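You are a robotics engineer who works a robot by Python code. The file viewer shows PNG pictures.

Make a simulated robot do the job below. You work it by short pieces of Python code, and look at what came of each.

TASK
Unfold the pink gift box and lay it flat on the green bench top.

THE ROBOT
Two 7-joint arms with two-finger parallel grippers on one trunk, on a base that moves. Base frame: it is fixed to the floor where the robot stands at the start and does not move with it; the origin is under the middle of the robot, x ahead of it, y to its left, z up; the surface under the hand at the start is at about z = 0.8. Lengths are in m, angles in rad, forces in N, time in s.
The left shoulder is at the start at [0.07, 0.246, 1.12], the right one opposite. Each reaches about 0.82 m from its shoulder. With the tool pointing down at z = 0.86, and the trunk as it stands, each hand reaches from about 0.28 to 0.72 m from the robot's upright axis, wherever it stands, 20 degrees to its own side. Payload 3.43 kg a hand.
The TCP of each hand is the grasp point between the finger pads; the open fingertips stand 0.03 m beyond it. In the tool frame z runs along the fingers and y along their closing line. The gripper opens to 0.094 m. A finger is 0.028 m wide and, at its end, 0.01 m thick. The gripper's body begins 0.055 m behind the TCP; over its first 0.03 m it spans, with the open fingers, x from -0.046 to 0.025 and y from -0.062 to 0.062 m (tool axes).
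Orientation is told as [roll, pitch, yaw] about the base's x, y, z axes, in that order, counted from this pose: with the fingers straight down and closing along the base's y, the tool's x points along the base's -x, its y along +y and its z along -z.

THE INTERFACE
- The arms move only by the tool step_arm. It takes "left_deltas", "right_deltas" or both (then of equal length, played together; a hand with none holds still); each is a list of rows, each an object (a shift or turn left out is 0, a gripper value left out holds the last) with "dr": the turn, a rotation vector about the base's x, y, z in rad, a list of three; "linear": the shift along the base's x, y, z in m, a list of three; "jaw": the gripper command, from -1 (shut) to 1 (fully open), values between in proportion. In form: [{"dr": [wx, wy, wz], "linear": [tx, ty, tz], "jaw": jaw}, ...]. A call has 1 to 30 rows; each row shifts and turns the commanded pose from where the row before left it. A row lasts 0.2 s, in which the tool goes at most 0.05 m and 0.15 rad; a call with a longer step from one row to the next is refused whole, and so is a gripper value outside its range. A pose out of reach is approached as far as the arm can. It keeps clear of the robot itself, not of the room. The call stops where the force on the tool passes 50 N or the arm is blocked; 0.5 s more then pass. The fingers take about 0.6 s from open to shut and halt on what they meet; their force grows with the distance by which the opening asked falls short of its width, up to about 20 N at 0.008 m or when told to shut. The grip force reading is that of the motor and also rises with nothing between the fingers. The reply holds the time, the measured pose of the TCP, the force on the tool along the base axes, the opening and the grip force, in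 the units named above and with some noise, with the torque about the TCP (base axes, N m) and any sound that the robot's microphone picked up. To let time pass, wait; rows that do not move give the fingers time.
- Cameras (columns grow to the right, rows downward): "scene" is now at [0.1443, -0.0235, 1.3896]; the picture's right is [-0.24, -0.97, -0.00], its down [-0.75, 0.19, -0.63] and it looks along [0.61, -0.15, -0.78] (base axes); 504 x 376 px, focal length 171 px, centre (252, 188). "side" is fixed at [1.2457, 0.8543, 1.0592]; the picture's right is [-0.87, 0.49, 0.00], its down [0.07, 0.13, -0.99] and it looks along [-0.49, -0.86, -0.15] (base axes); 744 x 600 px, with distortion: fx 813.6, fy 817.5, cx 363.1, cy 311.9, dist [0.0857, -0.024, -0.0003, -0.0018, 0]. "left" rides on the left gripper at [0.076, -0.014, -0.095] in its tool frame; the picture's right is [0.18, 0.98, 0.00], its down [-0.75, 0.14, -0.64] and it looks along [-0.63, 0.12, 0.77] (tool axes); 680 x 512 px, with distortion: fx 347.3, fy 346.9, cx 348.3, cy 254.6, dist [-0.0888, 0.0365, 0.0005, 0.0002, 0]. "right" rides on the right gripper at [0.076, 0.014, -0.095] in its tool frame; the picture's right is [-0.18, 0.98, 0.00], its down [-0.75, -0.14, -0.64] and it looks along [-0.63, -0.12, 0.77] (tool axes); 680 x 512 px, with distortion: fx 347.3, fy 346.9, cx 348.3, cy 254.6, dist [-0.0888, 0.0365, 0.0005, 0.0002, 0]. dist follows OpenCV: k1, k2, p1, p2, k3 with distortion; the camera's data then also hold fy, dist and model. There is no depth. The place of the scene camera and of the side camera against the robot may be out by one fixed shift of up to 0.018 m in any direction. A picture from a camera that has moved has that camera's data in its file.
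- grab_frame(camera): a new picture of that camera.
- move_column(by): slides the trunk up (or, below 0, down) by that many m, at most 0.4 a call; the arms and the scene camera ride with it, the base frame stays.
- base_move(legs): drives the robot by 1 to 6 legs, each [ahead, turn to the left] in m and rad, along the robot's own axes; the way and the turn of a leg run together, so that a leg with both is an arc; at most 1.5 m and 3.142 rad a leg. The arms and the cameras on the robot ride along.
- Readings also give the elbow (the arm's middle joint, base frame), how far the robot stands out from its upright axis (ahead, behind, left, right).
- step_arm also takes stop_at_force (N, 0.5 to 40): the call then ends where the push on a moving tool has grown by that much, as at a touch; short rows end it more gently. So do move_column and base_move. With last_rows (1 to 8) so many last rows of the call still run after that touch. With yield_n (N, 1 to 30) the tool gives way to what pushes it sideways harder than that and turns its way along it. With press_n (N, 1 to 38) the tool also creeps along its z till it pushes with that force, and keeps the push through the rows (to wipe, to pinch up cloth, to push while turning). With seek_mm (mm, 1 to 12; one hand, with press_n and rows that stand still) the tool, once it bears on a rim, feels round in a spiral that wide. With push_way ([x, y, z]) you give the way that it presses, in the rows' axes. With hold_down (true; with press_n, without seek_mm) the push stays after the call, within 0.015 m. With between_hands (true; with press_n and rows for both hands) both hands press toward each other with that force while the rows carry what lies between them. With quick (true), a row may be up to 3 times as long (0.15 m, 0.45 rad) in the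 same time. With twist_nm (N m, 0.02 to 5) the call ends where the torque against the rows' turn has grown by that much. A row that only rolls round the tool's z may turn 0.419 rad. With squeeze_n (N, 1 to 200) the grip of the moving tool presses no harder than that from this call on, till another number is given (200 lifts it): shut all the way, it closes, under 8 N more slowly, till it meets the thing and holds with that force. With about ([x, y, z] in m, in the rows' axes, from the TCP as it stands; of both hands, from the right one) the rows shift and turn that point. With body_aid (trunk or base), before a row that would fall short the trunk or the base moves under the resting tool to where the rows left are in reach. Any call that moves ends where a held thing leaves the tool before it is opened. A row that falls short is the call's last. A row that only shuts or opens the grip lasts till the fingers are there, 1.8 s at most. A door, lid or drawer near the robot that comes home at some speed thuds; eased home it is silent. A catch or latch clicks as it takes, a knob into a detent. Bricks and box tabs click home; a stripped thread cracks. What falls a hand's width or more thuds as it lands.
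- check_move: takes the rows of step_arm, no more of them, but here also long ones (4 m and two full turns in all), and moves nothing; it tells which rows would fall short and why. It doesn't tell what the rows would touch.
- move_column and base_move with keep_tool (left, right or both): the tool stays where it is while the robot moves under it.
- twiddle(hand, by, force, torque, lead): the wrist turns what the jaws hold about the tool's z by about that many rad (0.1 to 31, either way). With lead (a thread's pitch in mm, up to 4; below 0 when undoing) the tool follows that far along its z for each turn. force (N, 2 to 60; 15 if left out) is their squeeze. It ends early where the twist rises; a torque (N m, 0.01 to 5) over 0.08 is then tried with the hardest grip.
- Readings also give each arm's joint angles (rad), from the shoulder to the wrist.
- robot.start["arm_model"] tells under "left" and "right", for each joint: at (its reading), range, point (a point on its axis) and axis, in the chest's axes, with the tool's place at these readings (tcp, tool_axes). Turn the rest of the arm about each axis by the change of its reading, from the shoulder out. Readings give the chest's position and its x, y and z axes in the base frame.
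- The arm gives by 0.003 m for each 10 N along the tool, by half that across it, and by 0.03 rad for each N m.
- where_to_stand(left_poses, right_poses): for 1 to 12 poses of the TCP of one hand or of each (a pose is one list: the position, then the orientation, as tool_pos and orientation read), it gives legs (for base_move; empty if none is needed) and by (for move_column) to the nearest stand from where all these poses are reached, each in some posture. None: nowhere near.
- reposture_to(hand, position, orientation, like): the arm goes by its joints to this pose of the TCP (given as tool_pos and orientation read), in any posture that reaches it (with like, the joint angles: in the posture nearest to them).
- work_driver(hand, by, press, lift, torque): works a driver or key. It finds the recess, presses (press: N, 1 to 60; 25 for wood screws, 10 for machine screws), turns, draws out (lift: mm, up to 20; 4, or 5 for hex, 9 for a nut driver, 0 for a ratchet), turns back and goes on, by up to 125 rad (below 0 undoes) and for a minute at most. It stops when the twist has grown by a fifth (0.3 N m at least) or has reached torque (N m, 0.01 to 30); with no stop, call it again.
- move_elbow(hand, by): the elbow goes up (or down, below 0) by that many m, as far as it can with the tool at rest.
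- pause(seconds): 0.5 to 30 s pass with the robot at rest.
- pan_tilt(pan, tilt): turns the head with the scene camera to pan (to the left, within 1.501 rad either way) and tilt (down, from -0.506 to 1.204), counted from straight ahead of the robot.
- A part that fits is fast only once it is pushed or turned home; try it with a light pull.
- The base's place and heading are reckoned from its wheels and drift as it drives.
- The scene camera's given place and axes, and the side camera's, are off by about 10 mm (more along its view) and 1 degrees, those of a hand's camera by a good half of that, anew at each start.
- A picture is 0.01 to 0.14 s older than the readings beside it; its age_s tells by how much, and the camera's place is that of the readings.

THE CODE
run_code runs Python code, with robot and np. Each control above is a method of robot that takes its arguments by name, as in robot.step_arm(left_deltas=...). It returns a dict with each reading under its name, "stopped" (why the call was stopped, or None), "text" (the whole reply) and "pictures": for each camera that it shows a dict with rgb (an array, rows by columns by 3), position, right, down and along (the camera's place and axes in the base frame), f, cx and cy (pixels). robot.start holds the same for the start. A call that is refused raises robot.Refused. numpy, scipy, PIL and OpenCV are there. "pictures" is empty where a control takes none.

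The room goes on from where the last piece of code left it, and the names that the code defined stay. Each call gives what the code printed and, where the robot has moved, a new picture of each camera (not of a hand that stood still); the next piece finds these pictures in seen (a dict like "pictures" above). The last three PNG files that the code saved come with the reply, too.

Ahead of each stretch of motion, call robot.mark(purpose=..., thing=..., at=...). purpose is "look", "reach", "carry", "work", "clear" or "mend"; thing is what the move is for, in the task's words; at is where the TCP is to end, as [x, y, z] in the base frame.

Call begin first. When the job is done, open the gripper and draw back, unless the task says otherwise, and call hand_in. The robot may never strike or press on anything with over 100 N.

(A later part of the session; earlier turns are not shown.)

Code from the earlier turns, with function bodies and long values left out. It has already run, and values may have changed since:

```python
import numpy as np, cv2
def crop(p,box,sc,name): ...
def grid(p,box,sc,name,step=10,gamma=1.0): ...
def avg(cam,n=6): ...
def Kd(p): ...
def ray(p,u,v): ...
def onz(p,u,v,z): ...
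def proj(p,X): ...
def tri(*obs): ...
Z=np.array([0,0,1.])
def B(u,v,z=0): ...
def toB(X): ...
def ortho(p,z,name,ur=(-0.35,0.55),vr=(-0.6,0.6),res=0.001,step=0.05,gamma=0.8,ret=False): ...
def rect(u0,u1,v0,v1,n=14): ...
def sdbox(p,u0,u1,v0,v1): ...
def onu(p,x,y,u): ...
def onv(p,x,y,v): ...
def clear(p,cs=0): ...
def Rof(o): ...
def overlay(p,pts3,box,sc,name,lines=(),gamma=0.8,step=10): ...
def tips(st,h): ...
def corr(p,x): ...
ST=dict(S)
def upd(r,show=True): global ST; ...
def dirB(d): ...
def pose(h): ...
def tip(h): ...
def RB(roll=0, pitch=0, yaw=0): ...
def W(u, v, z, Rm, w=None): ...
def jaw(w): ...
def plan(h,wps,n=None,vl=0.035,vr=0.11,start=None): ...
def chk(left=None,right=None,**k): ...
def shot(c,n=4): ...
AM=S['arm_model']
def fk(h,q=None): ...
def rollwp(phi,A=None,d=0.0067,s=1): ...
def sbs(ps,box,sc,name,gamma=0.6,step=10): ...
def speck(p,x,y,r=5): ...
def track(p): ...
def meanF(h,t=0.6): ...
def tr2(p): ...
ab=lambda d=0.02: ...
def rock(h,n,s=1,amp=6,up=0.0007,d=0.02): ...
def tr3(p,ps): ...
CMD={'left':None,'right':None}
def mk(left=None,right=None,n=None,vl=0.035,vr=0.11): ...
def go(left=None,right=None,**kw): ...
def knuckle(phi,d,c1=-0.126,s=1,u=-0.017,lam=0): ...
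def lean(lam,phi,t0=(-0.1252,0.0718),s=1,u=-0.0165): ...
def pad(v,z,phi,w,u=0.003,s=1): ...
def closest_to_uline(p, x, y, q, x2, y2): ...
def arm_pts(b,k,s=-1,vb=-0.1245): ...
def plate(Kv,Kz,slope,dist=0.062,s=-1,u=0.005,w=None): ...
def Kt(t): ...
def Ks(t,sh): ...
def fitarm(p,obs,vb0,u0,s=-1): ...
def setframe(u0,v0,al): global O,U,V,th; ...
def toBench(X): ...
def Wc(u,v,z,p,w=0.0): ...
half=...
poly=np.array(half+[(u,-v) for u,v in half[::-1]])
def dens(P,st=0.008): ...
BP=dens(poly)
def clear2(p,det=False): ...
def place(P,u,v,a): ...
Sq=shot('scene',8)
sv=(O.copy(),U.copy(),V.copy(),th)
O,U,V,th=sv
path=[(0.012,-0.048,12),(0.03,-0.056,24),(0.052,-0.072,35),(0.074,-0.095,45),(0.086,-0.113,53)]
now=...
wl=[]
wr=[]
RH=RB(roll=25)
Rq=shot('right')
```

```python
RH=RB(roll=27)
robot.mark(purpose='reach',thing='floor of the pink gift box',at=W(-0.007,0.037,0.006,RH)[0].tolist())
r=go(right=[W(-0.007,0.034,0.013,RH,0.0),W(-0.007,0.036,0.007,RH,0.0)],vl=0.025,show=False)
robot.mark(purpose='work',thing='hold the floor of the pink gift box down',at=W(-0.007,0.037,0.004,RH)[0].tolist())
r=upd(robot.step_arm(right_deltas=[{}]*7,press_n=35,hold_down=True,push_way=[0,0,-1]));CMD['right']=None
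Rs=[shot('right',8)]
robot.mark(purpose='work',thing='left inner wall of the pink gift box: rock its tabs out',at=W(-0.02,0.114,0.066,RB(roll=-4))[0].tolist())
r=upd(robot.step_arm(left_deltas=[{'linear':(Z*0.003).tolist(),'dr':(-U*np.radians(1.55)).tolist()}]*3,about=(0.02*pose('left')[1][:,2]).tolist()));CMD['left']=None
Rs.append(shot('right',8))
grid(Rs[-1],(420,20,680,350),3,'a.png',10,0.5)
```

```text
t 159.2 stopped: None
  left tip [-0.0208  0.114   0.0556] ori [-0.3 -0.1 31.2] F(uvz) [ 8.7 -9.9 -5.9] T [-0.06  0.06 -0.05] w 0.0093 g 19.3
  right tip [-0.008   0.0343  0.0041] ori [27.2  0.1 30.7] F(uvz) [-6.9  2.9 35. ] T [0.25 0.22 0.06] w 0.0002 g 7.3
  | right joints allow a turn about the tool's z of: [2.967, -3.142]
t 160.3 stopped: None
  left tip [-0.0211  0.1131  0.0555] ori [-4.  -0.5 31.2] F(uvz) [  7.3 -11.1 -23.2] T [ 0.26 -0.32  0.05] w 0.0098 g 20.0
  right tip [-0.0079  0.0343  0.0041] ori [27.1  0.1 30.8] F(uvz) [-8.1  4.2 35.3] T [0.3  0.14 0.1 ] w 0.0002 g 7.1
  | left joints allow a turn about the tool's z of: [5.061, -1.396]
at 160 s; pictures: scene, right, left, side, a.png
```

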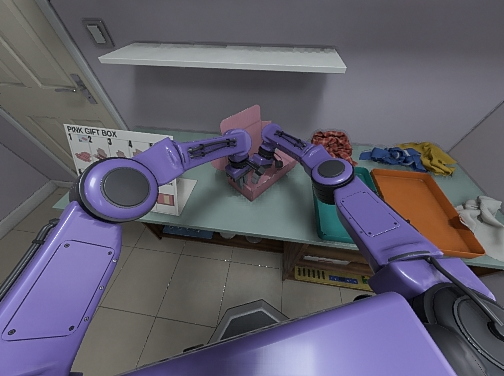

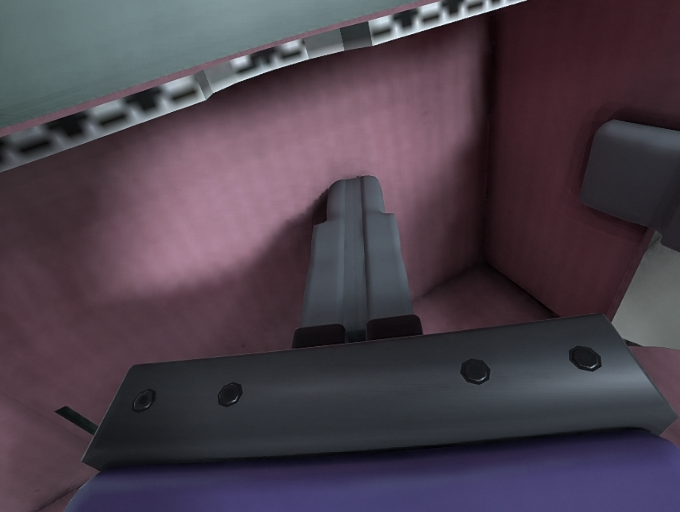

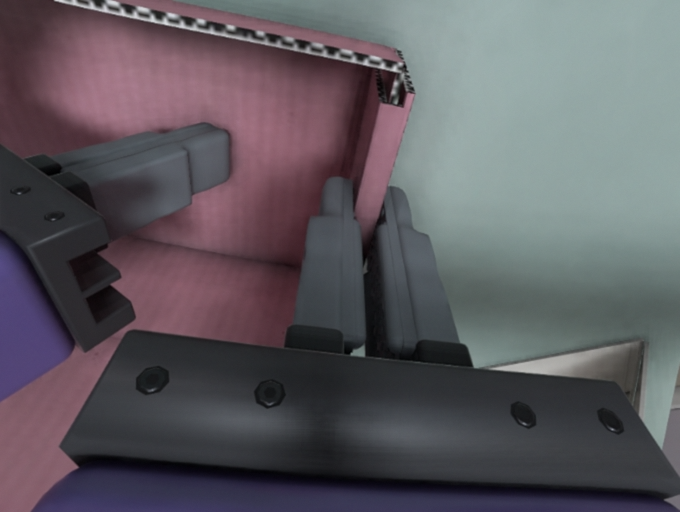

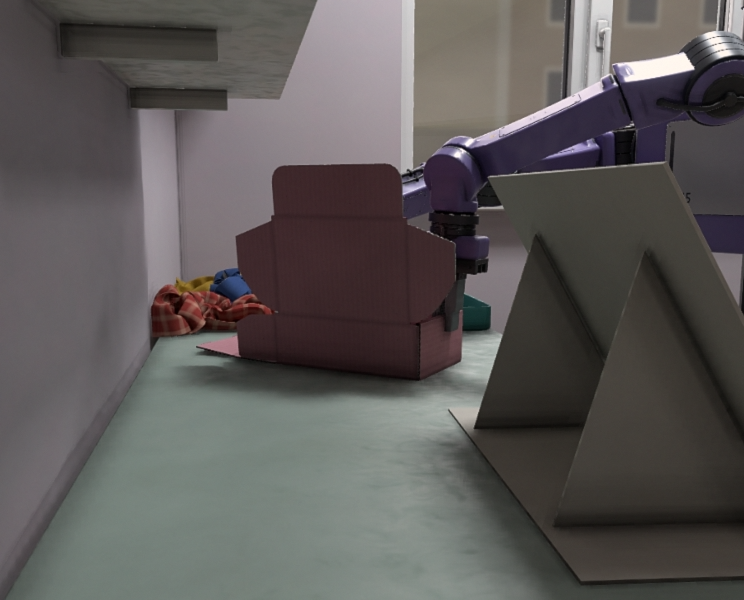

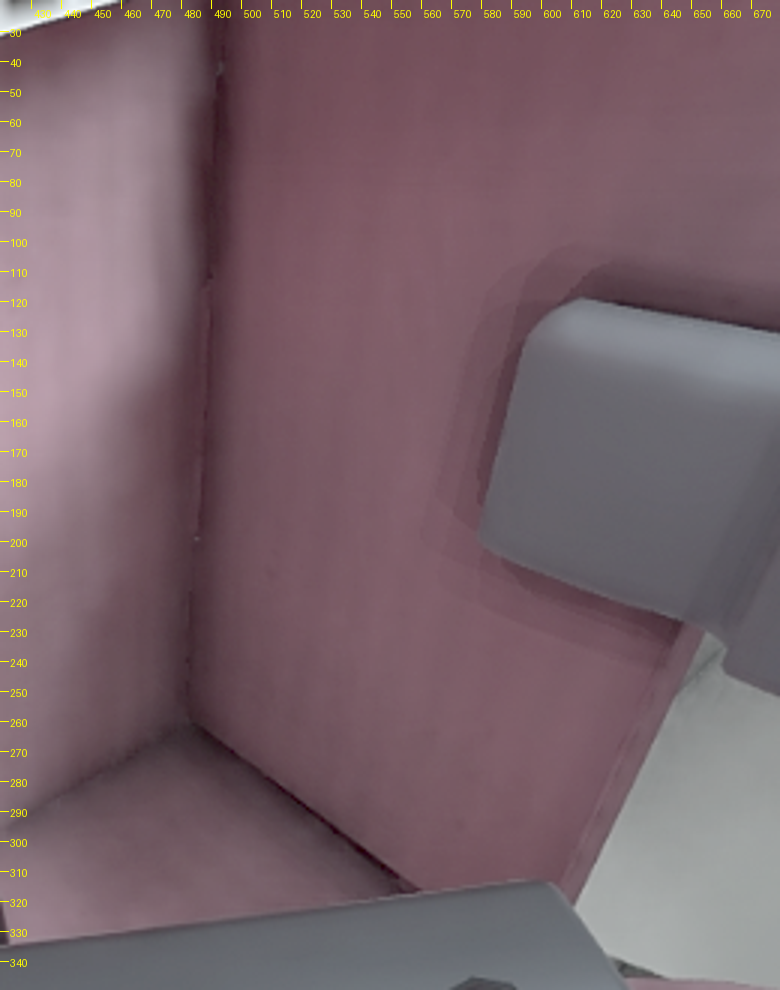

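```python
r=upd(robot.step_arm(left_deltas=[{'linear':(-V*0.002+U*0.0013).tolist()}]*2),False)
r=rock('left',7,s=-1,amp=6.5,up=0.0007)
Rs.append(shot('right',8))
sbs(Rs[-2:],(440,20,680,330),3.5,'a.png',0.5)
```

```text
t 167.4 stopped: None
  left tip [-0.018   0.1117  0.0638] ori [-3.7  0.1 31.2] F(uvz) [ -0.3   2.8 -24.4] T [ 0.39 -0.07 -0.2 ] w 0.0093 g 20.0
  right tip [-0.0058  0.0331  0.0062] ori [26.9 -0.3 30.4] F(uvz) [-0.7 -0.3 36.9] T [ 0.2   0.03 -0.01] w 0.0002 g 6.7
  | left joints allow a turn about the tool's z of: [5.061, -1.222]
at 167 s; pictures: scene, left, side, a.png
```

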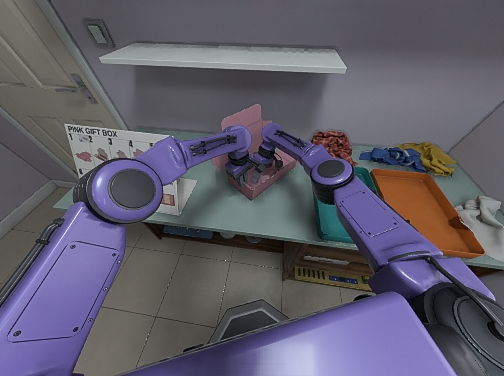

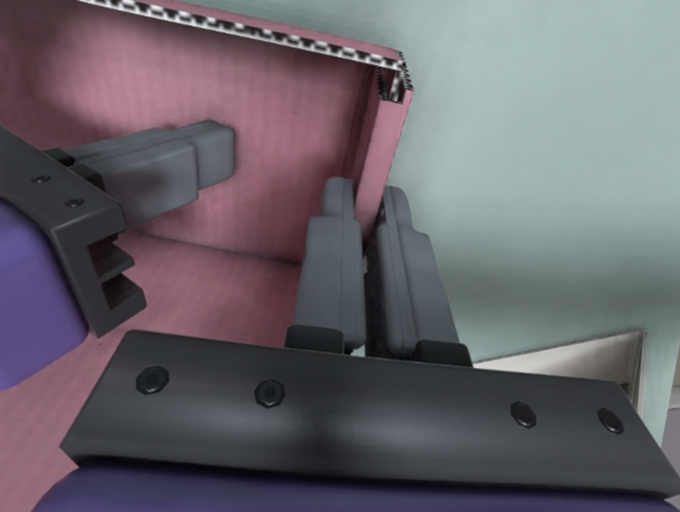

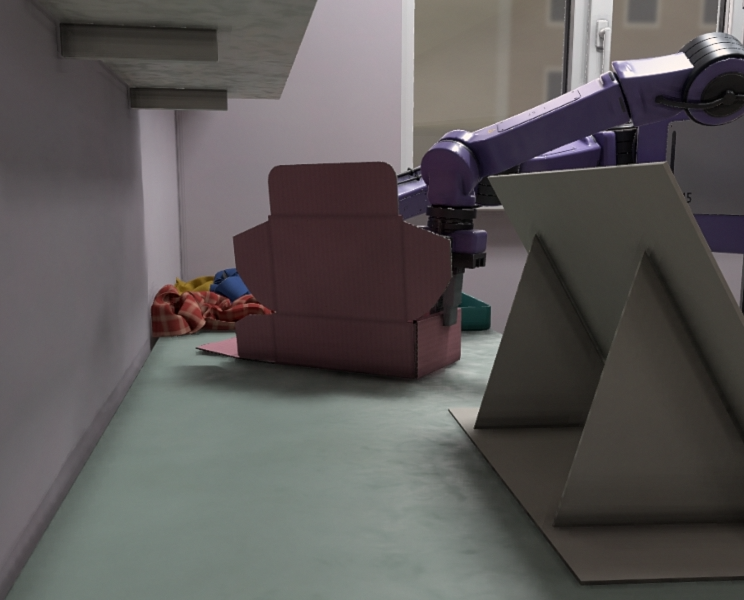

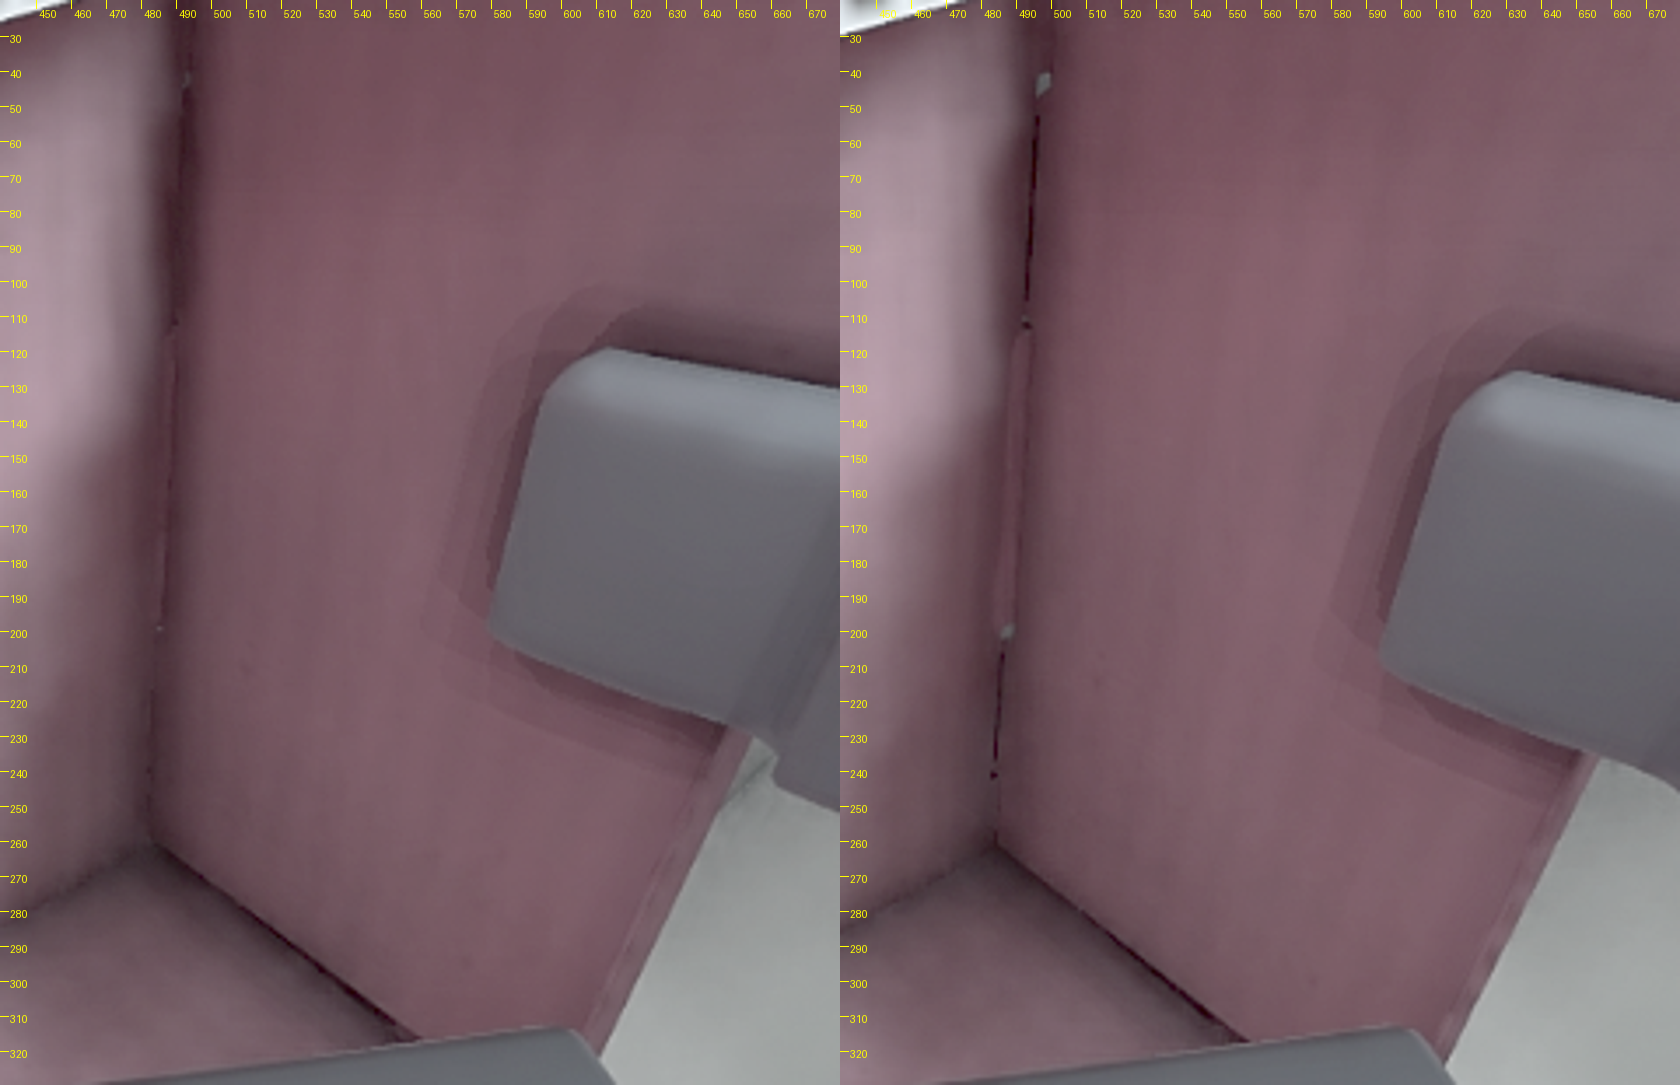

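```python
pr=shot('right'); ps=shot('side'); pc=shot('scene'); pl=shot('left')
grid(pr,(0,0,680,512),1.6,'a.png',50,0.7)
grid(ps,(0,0,744,600),1.5,'b.png',50,0.8)
grid(pl,(0,0,680,512),1.6,'c.png',50,0.7)
print(ST['left_joints'] if 'left_joints' in ST else ST.keys())
```

```text
dict_keys(['stopped', 'text', 'time', 'left_tool_pos', 'left_orientation', 'left_ft_force', 'left_ft_torque', 'left_width', 'left_grasp_force', 'left_joint angles', 'left_elbow', 'right_tool_pos', 'right_orientation', 'right_ft_force', 'right_ft_torque', 'right_width', 'right_grasp_force', 'right_joint angles', 'right_elbow', 'trunk travel left (down, up)', 'robot x, y, heading', 'stands out', 'chest position', 'chest axes', 'head pan, tilt', 'pictures', 'arm_model', "left joints allow a turn about the tool's z of", "right joints allow a turn about the tool's z of", 'stopped in row 6 (left hand)', 'left_mean force', 'right_mean force', 'left_still pressing with', 'stopped in row 6 (right hand)', 'right_still pressing with'])
at 167 s; pictures: a.png, b.png, c.png
```

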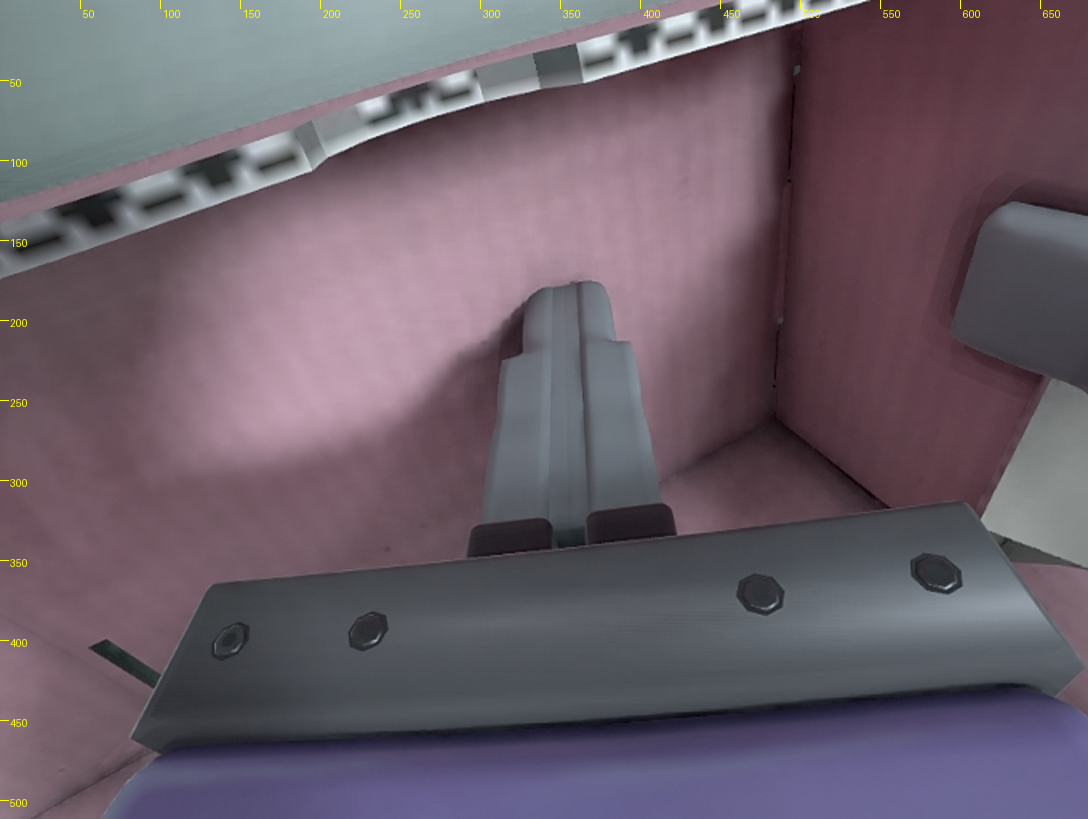

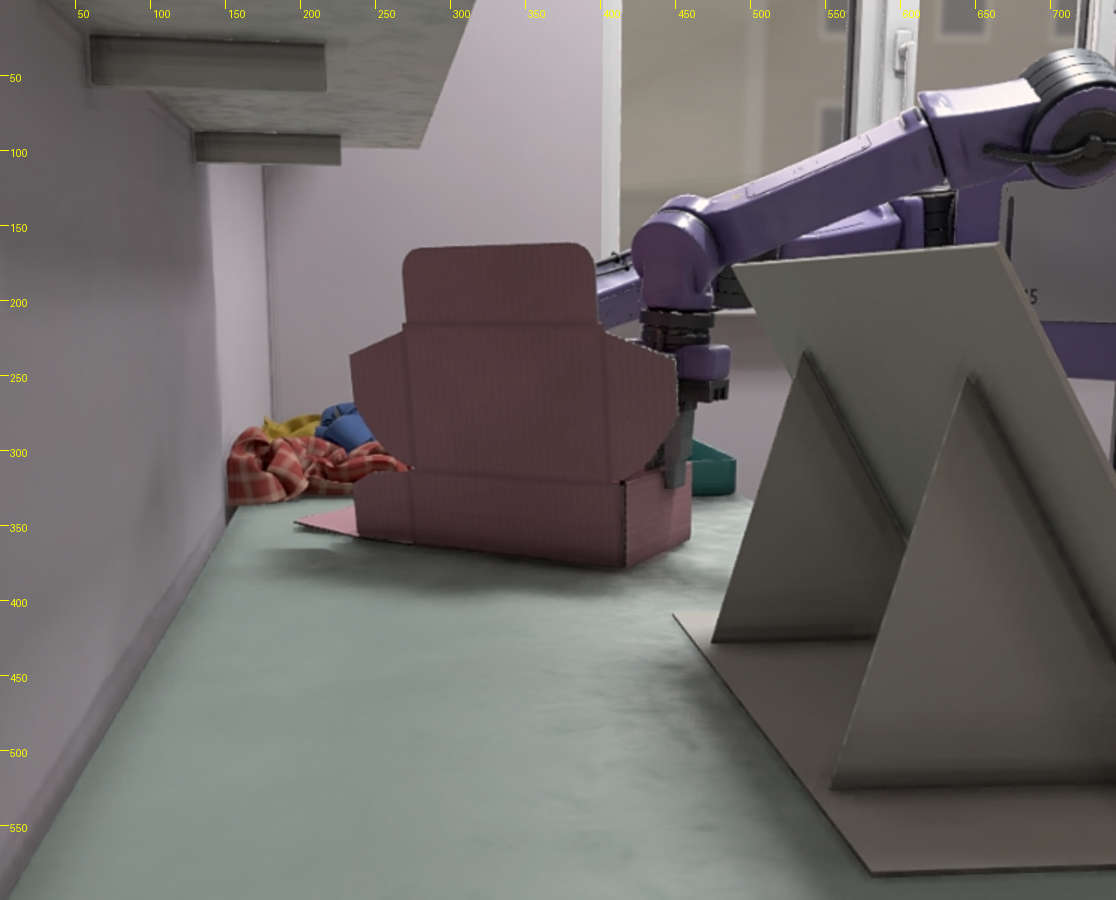

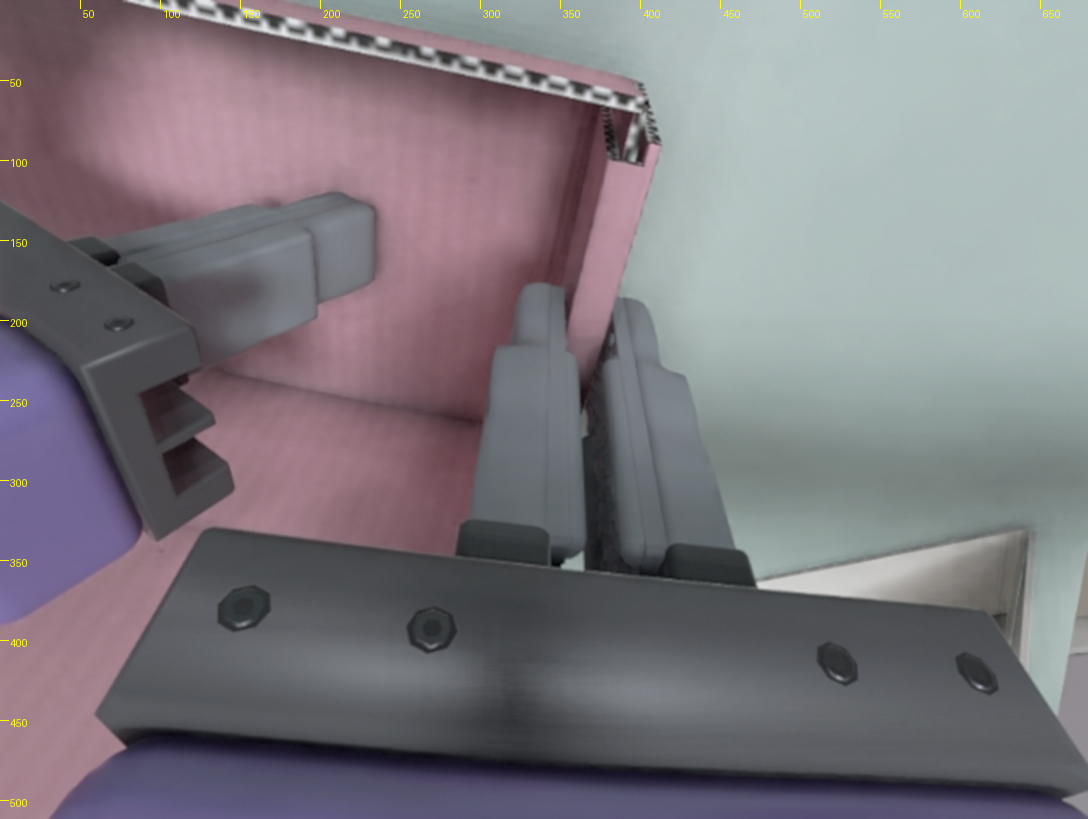

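```python
p0=pr
robot.mark(purpose="work",thing="left inner wall of the pink gift box (work its tabs out of the slots)",at=list(map(float,pose('left')[0]+[0,0,0.002])))
r=rock('left',5,s=-1,amp=6.5,up=0.0004)
p1=shot('right')
sbs([p0,p1],(440,20,680,330),3,'a.png')
```

```text
t 172.0 stopped: None
  left tip [-0.0186  0.1114  0.0659] ori [-4.2  0.1 31.2] F(uvz) [  1.4   1.7 -22.1] T [ 0.33 -0.05 -0.19] w 0.0091 g 20.2
  right tip [-0.0058  0.0329  0.0056] ori [26.8 -0.3 30.4] F(uvz) [-0.6 -0.7 32.5] T [0.14 0.01 0.04] w 0.0002 g 7.2
  | left joints allow a turn about the tool's z of: [5.061, -1.396]
at 172 s; pictures: scene, side, a.png
```

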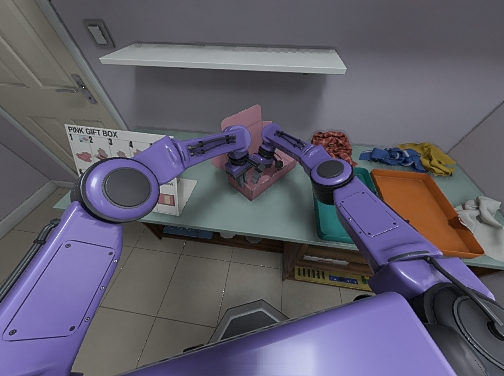

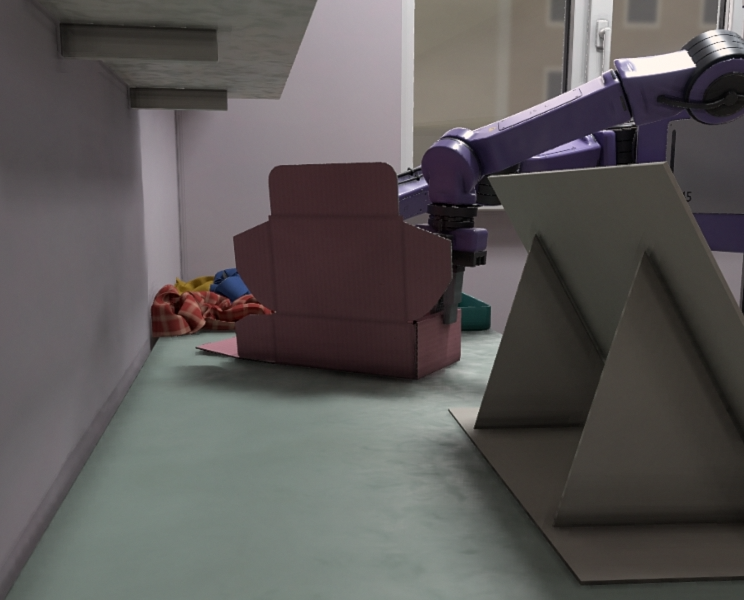

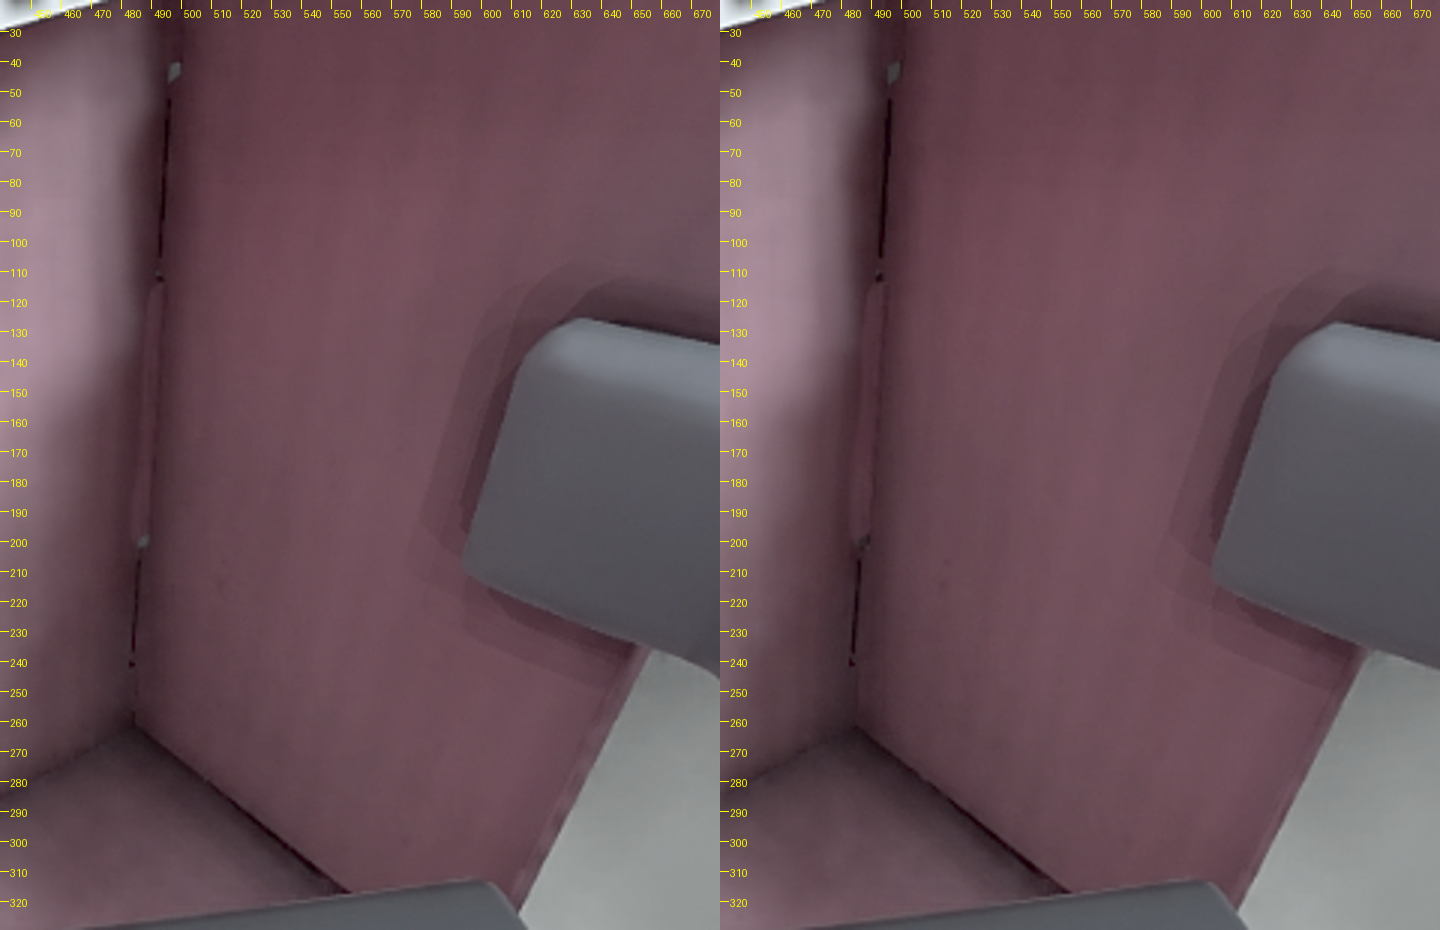

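```python
r=rock('left',6,s=-1,amp=7,up=0.00045)
p2=shot('right'); l2=shot('left')
sbs([p1,p2],(440,20,680,330),3,'a.png')
sbs([pl,l2],(300,30,440,260),4,'b.png')
```

```text
t 177.3 stopped: None
  left tip [-0.0182  0.1121  0.0711] ori [-4.2  0.  31.2] F(uvz) [ -1.4   2.1 -21.5] T [ 0.21 -0.04 -0.21] w 0.0085 g 19.5
  right tip [-0.0043  0.0325  0.0044] ori [26.8 -0.5 30.4] F(uvz) [ 3.1 -0.7 34.8] T [ 0.2   0.02 -0.04] w 0.0002 g 7.7
  | left joints allow a turn about the tool's z of: [5.061, -1.222]
at 177 s; pictures: scene, left, side, a.png, b.png
```

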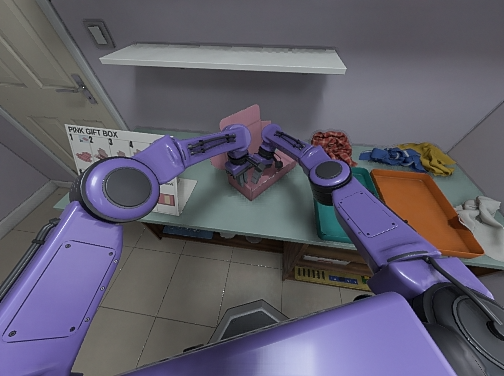

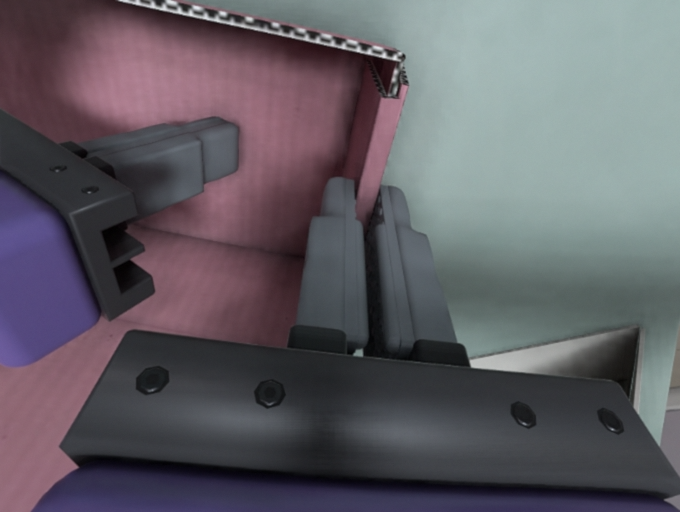

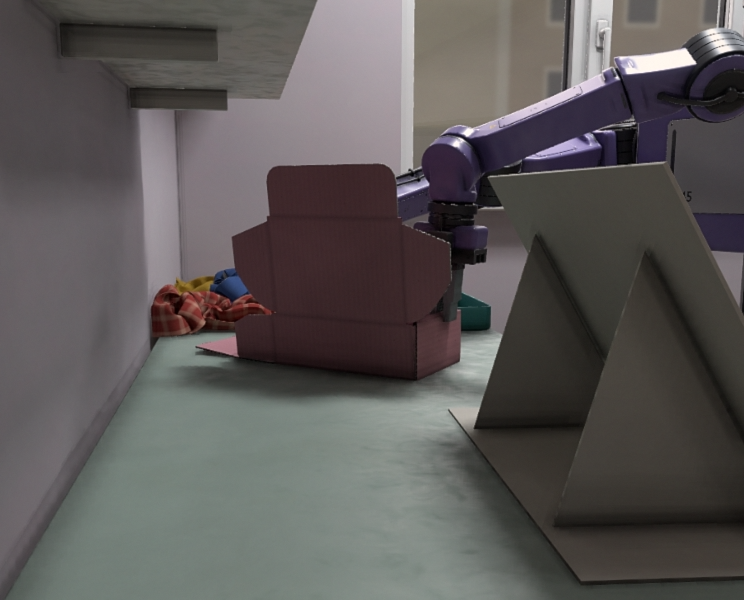

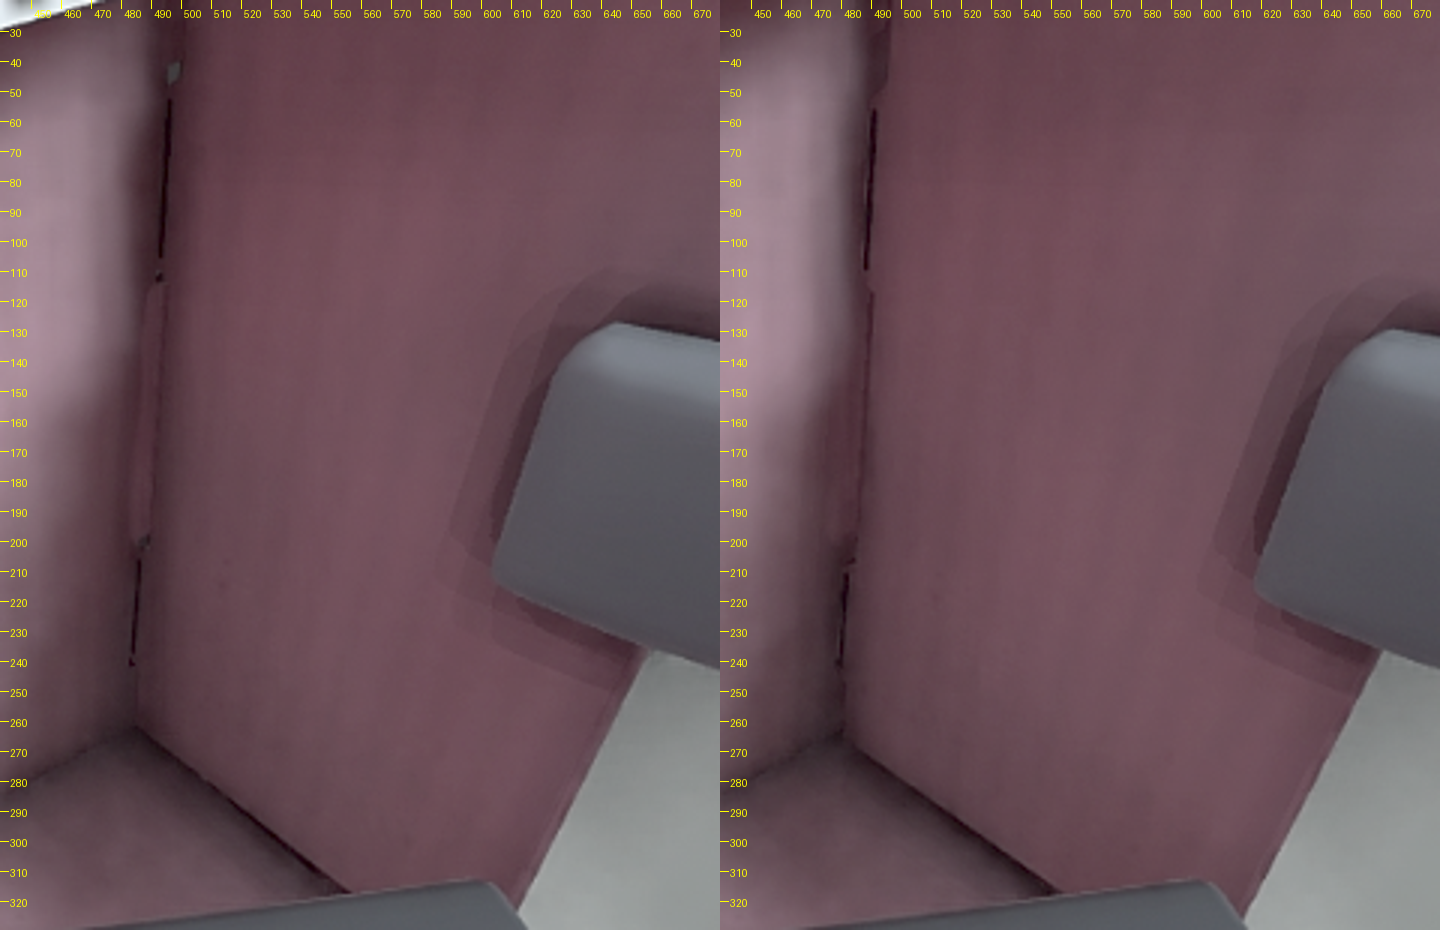

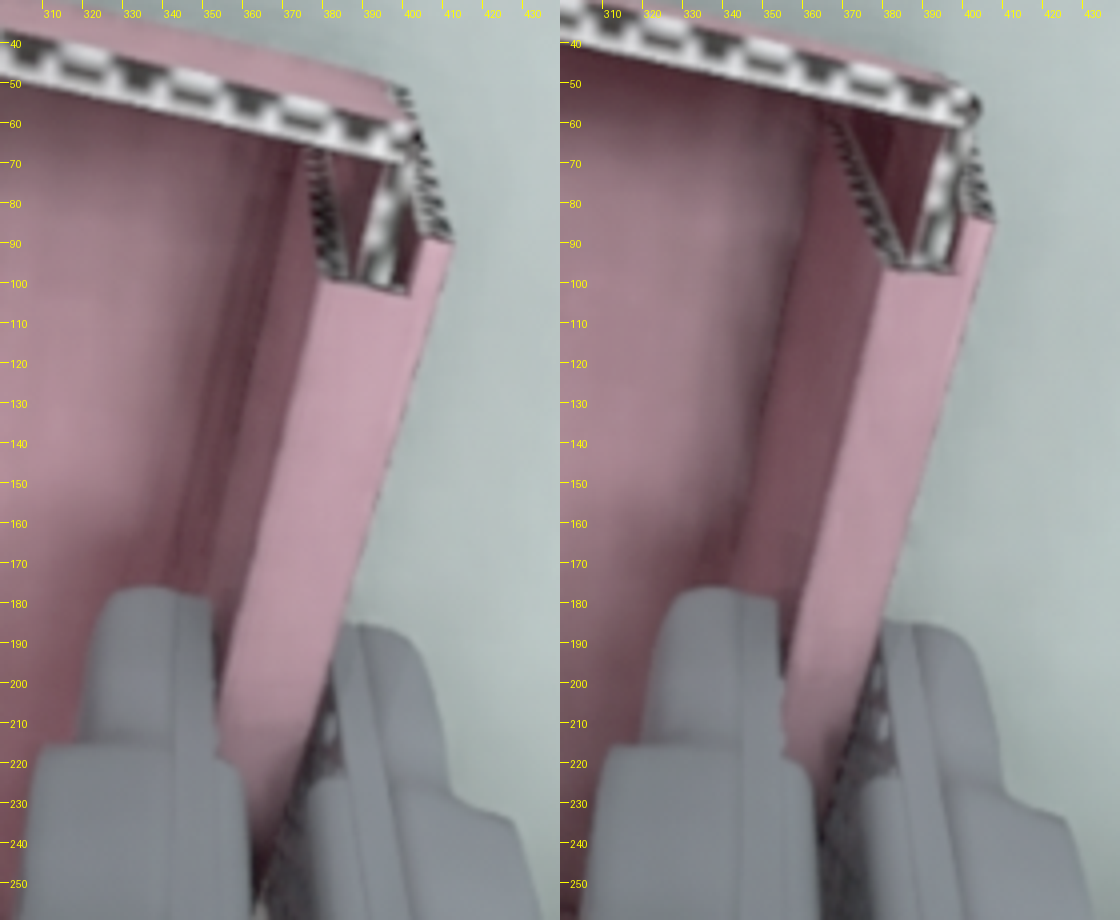

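```python
for nm,p,pts in (('before',pl,[(383,99),(378,68),(401,101),(409,89),(400,52)]),('now',l2,[(383,97),(367,59),(398,98),(406,84)])):
    print(nm,[onu(p,x,y,-0.0635).round(4) for x,y in pts])
print(proj(l2,np.array([B(-0.0635,v,z) for v,z in [(0.109,0.077),(0.109,0.003),(0.1,0.003),(0.09,0.003),(0.117,0.077),(0.117,0.003)]])).round(1))
print(proj(p2,np.array([B(u,v,z) for u,v,z in [(0.0655,0.108,0.003),(0.0655,0.10,0.003),(0.022,0.108,0.003),(0.022,0.10,0.003),(-0.022,0.108,0.003),(-0.022,0.10,0.003)]])).round(1))
grid(p2,(440,20,560,300),4,'a.png',10,0.5)
grid(l2,(300,30,440,260),5,'b.png',10,0.6)
```

```text
before [array([-0.0635,  0.1091,  0.0722]), array([-0.0635,  0.1075,  0.0263]), array([-0.0635,  0.115 ,  0.07  ]), array([-0.0635,  0.1189,  0.0515]), array([-0.0635,  0.1198, -0.0305])]
now [array([-0.0635,  0.1114,  0.0698]), array([-0.0635,  0.1039,  0.0084]), array([-0.0635,  0.1166,  0.067 ]), array([-0.0635,  0.1209,  0.0433])]
[[375.7 101.5]
 [377.6  59.1]
 [359.5  55.3]
 [339.3  51. ]
 [400.3 106.8]
 [393.6  62.6]]
[[483.7 252.1]
 [473.5 257.9]
 [488.  190.7]
 [476.3 196.5]
 [492.9 107.1]
 [479.3 112.6]]
at 177 s; pictures: a.png, b.png
```

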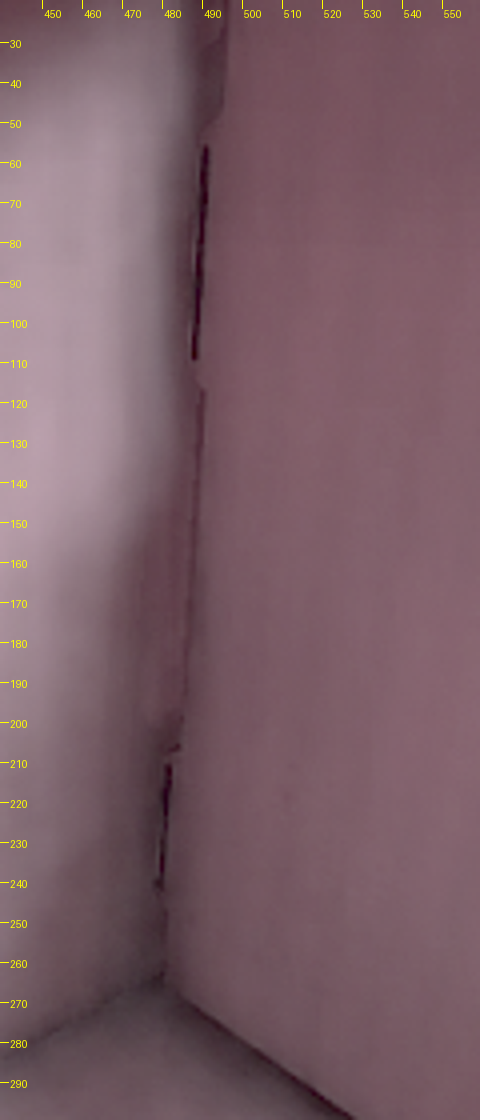

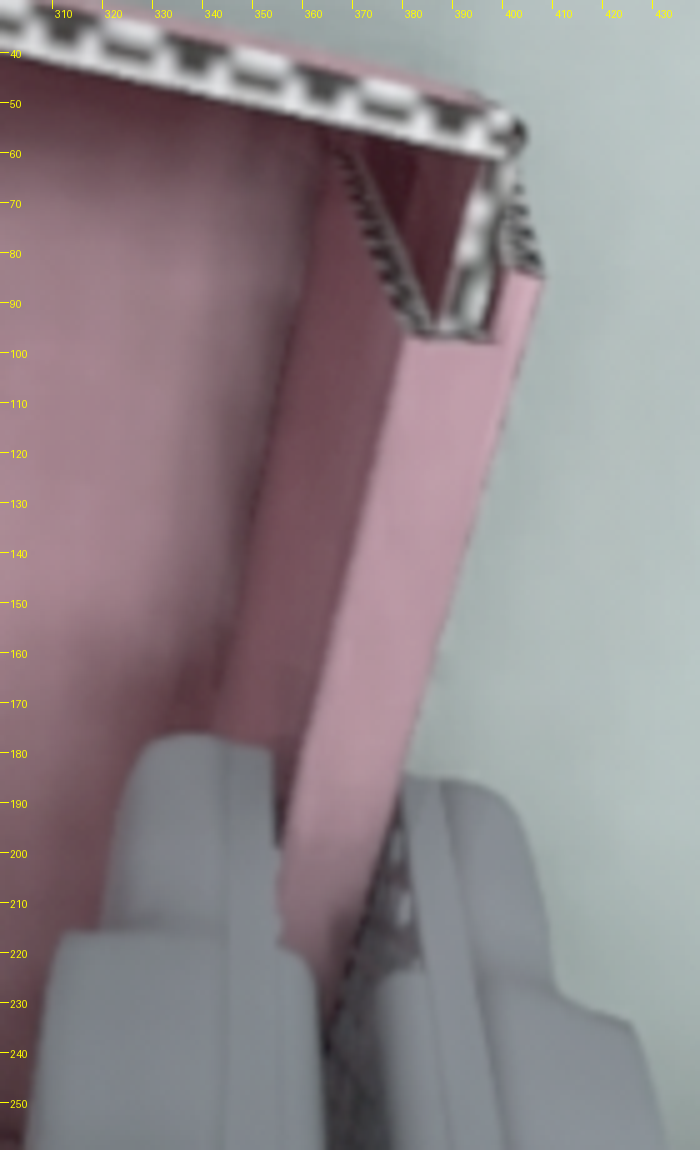

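```python
grid(p2,(580,100,680,330),5,'a.png',10,0.6)
for nm,p,pts in (('p0',p0,[(594,210),(612,135),(649,237),(610,324)]),('p2',p2,[(618,217),(637,142),(660,237),(614,325)])):
    print(nm,[onv(p,x,y,0.1078).round(4) for x,y in pts])
t,Rm=pose('left')
CMD['left']=(t+Z*0.0058,Rm)
chk(left=[knuckle(35,0.008,c1=0.116,s=-1,u=-0.018),knuckle(68,0.008,c1=0.116,s=-1,u=-0.018)])
for ph in (4,35,68):
    a,b,_=knuckle(ph,0.008,c1=0.116,s=-1,u=-0.018); print(ph,toB(a+0.03*b[:,2]))
print(ST['left_joint angles'],AM['left']['range'])
```

```text
p0 [array([0.0034, 0.1078, 0.0593]), array([-0.0263,  0.1078,  0.0577]), array([0.004 , 0.1078, 0.0796]), array([0.0523, 0.1078, 0.0806])]
p2 [array([0.0038, 0.1078, 0.0669]), array([-0.0243,  0.1078,  0.0645]), array([0.0042, 0.1078, 0.0813]), array([0.0535, 0.1078, 0.081 ])]
every row is in reach
4 [-0.018   0.1125  0.0683]
35 [-0.018   0.1118  0.0718]
68 [-0.018   0.1143  0.0752]
[1.904, -0.297, 0.707, 0.831, -0.225, -1.333, 1.689] [[-1.15192, 2.96706], [-0.40143, 2.56563], [-2.56563, 2.56563], [0.03491, 2.51327], [-2.86234, 2.86234], [-2.86234, 2.86234], [-3.00197, 3.00197]]
at 177 s; pictures: scene, side, a.png
```

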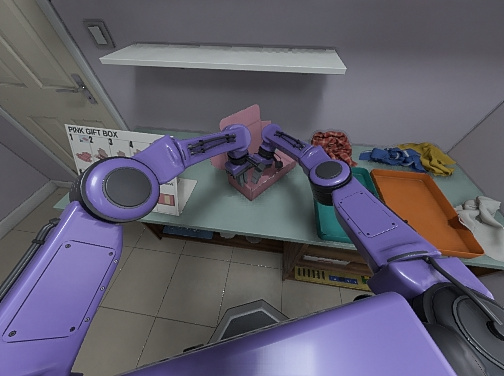

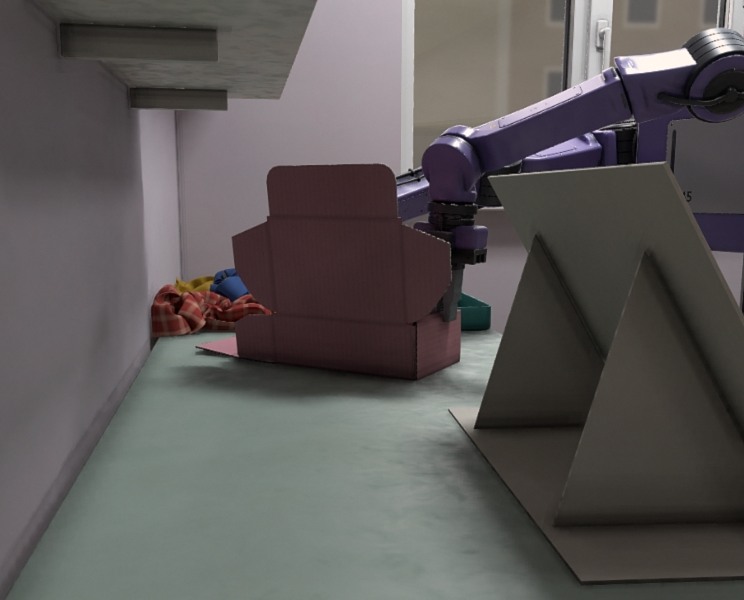

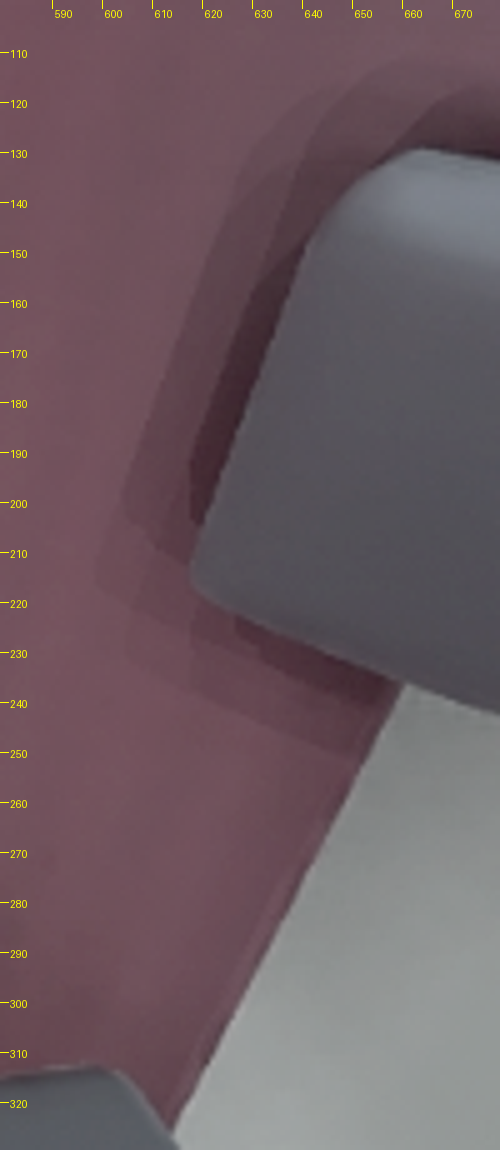

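```python
wp=[knuckle(8,0.008,c1=0.116,s=-1,u=-0.018),knuckle(22,0.008,c1=0.116,s=-1,u=-0.018),knuckle(38,0.008,c1=0.116,s=-1,u=-0.018)]
robot.mark(purpose="work",thing="left inner wall of the pink gift box (swing it up)",at=list(map(float,wp[-1][0])))
r=go(left=wp,n=9)
p3=shot('right'); l3=shot('left')
grid(p3,(340,0,680,340),3,'a.png',20,0.6)
grid(l3,(240,20,480,300),4,'b.png',10,0.6)
```

```text
t 179.7 stopped: None
  left tip [-0.0185  0.1118  0.0735] ori [-38.2  -0.3  31.5] F(uvz) [ 3.5  0.7 -1.7] T [ 0.27 -0.31 -0.27] w 0.0114 g 19.8
  right tip [-0.0043  0.0324  0.0042] ori [26.5 -0.5 30.4] F(uvz) [ 1.7 -2.9 34.2] T [0.07 0.07 0.  ] w 0.0002 g 7.5
  | left joints allow a turn about the tool's z of: [4.887, -2.967]
at 180 s; pictures: scene, left, side, a.png, b.png
```

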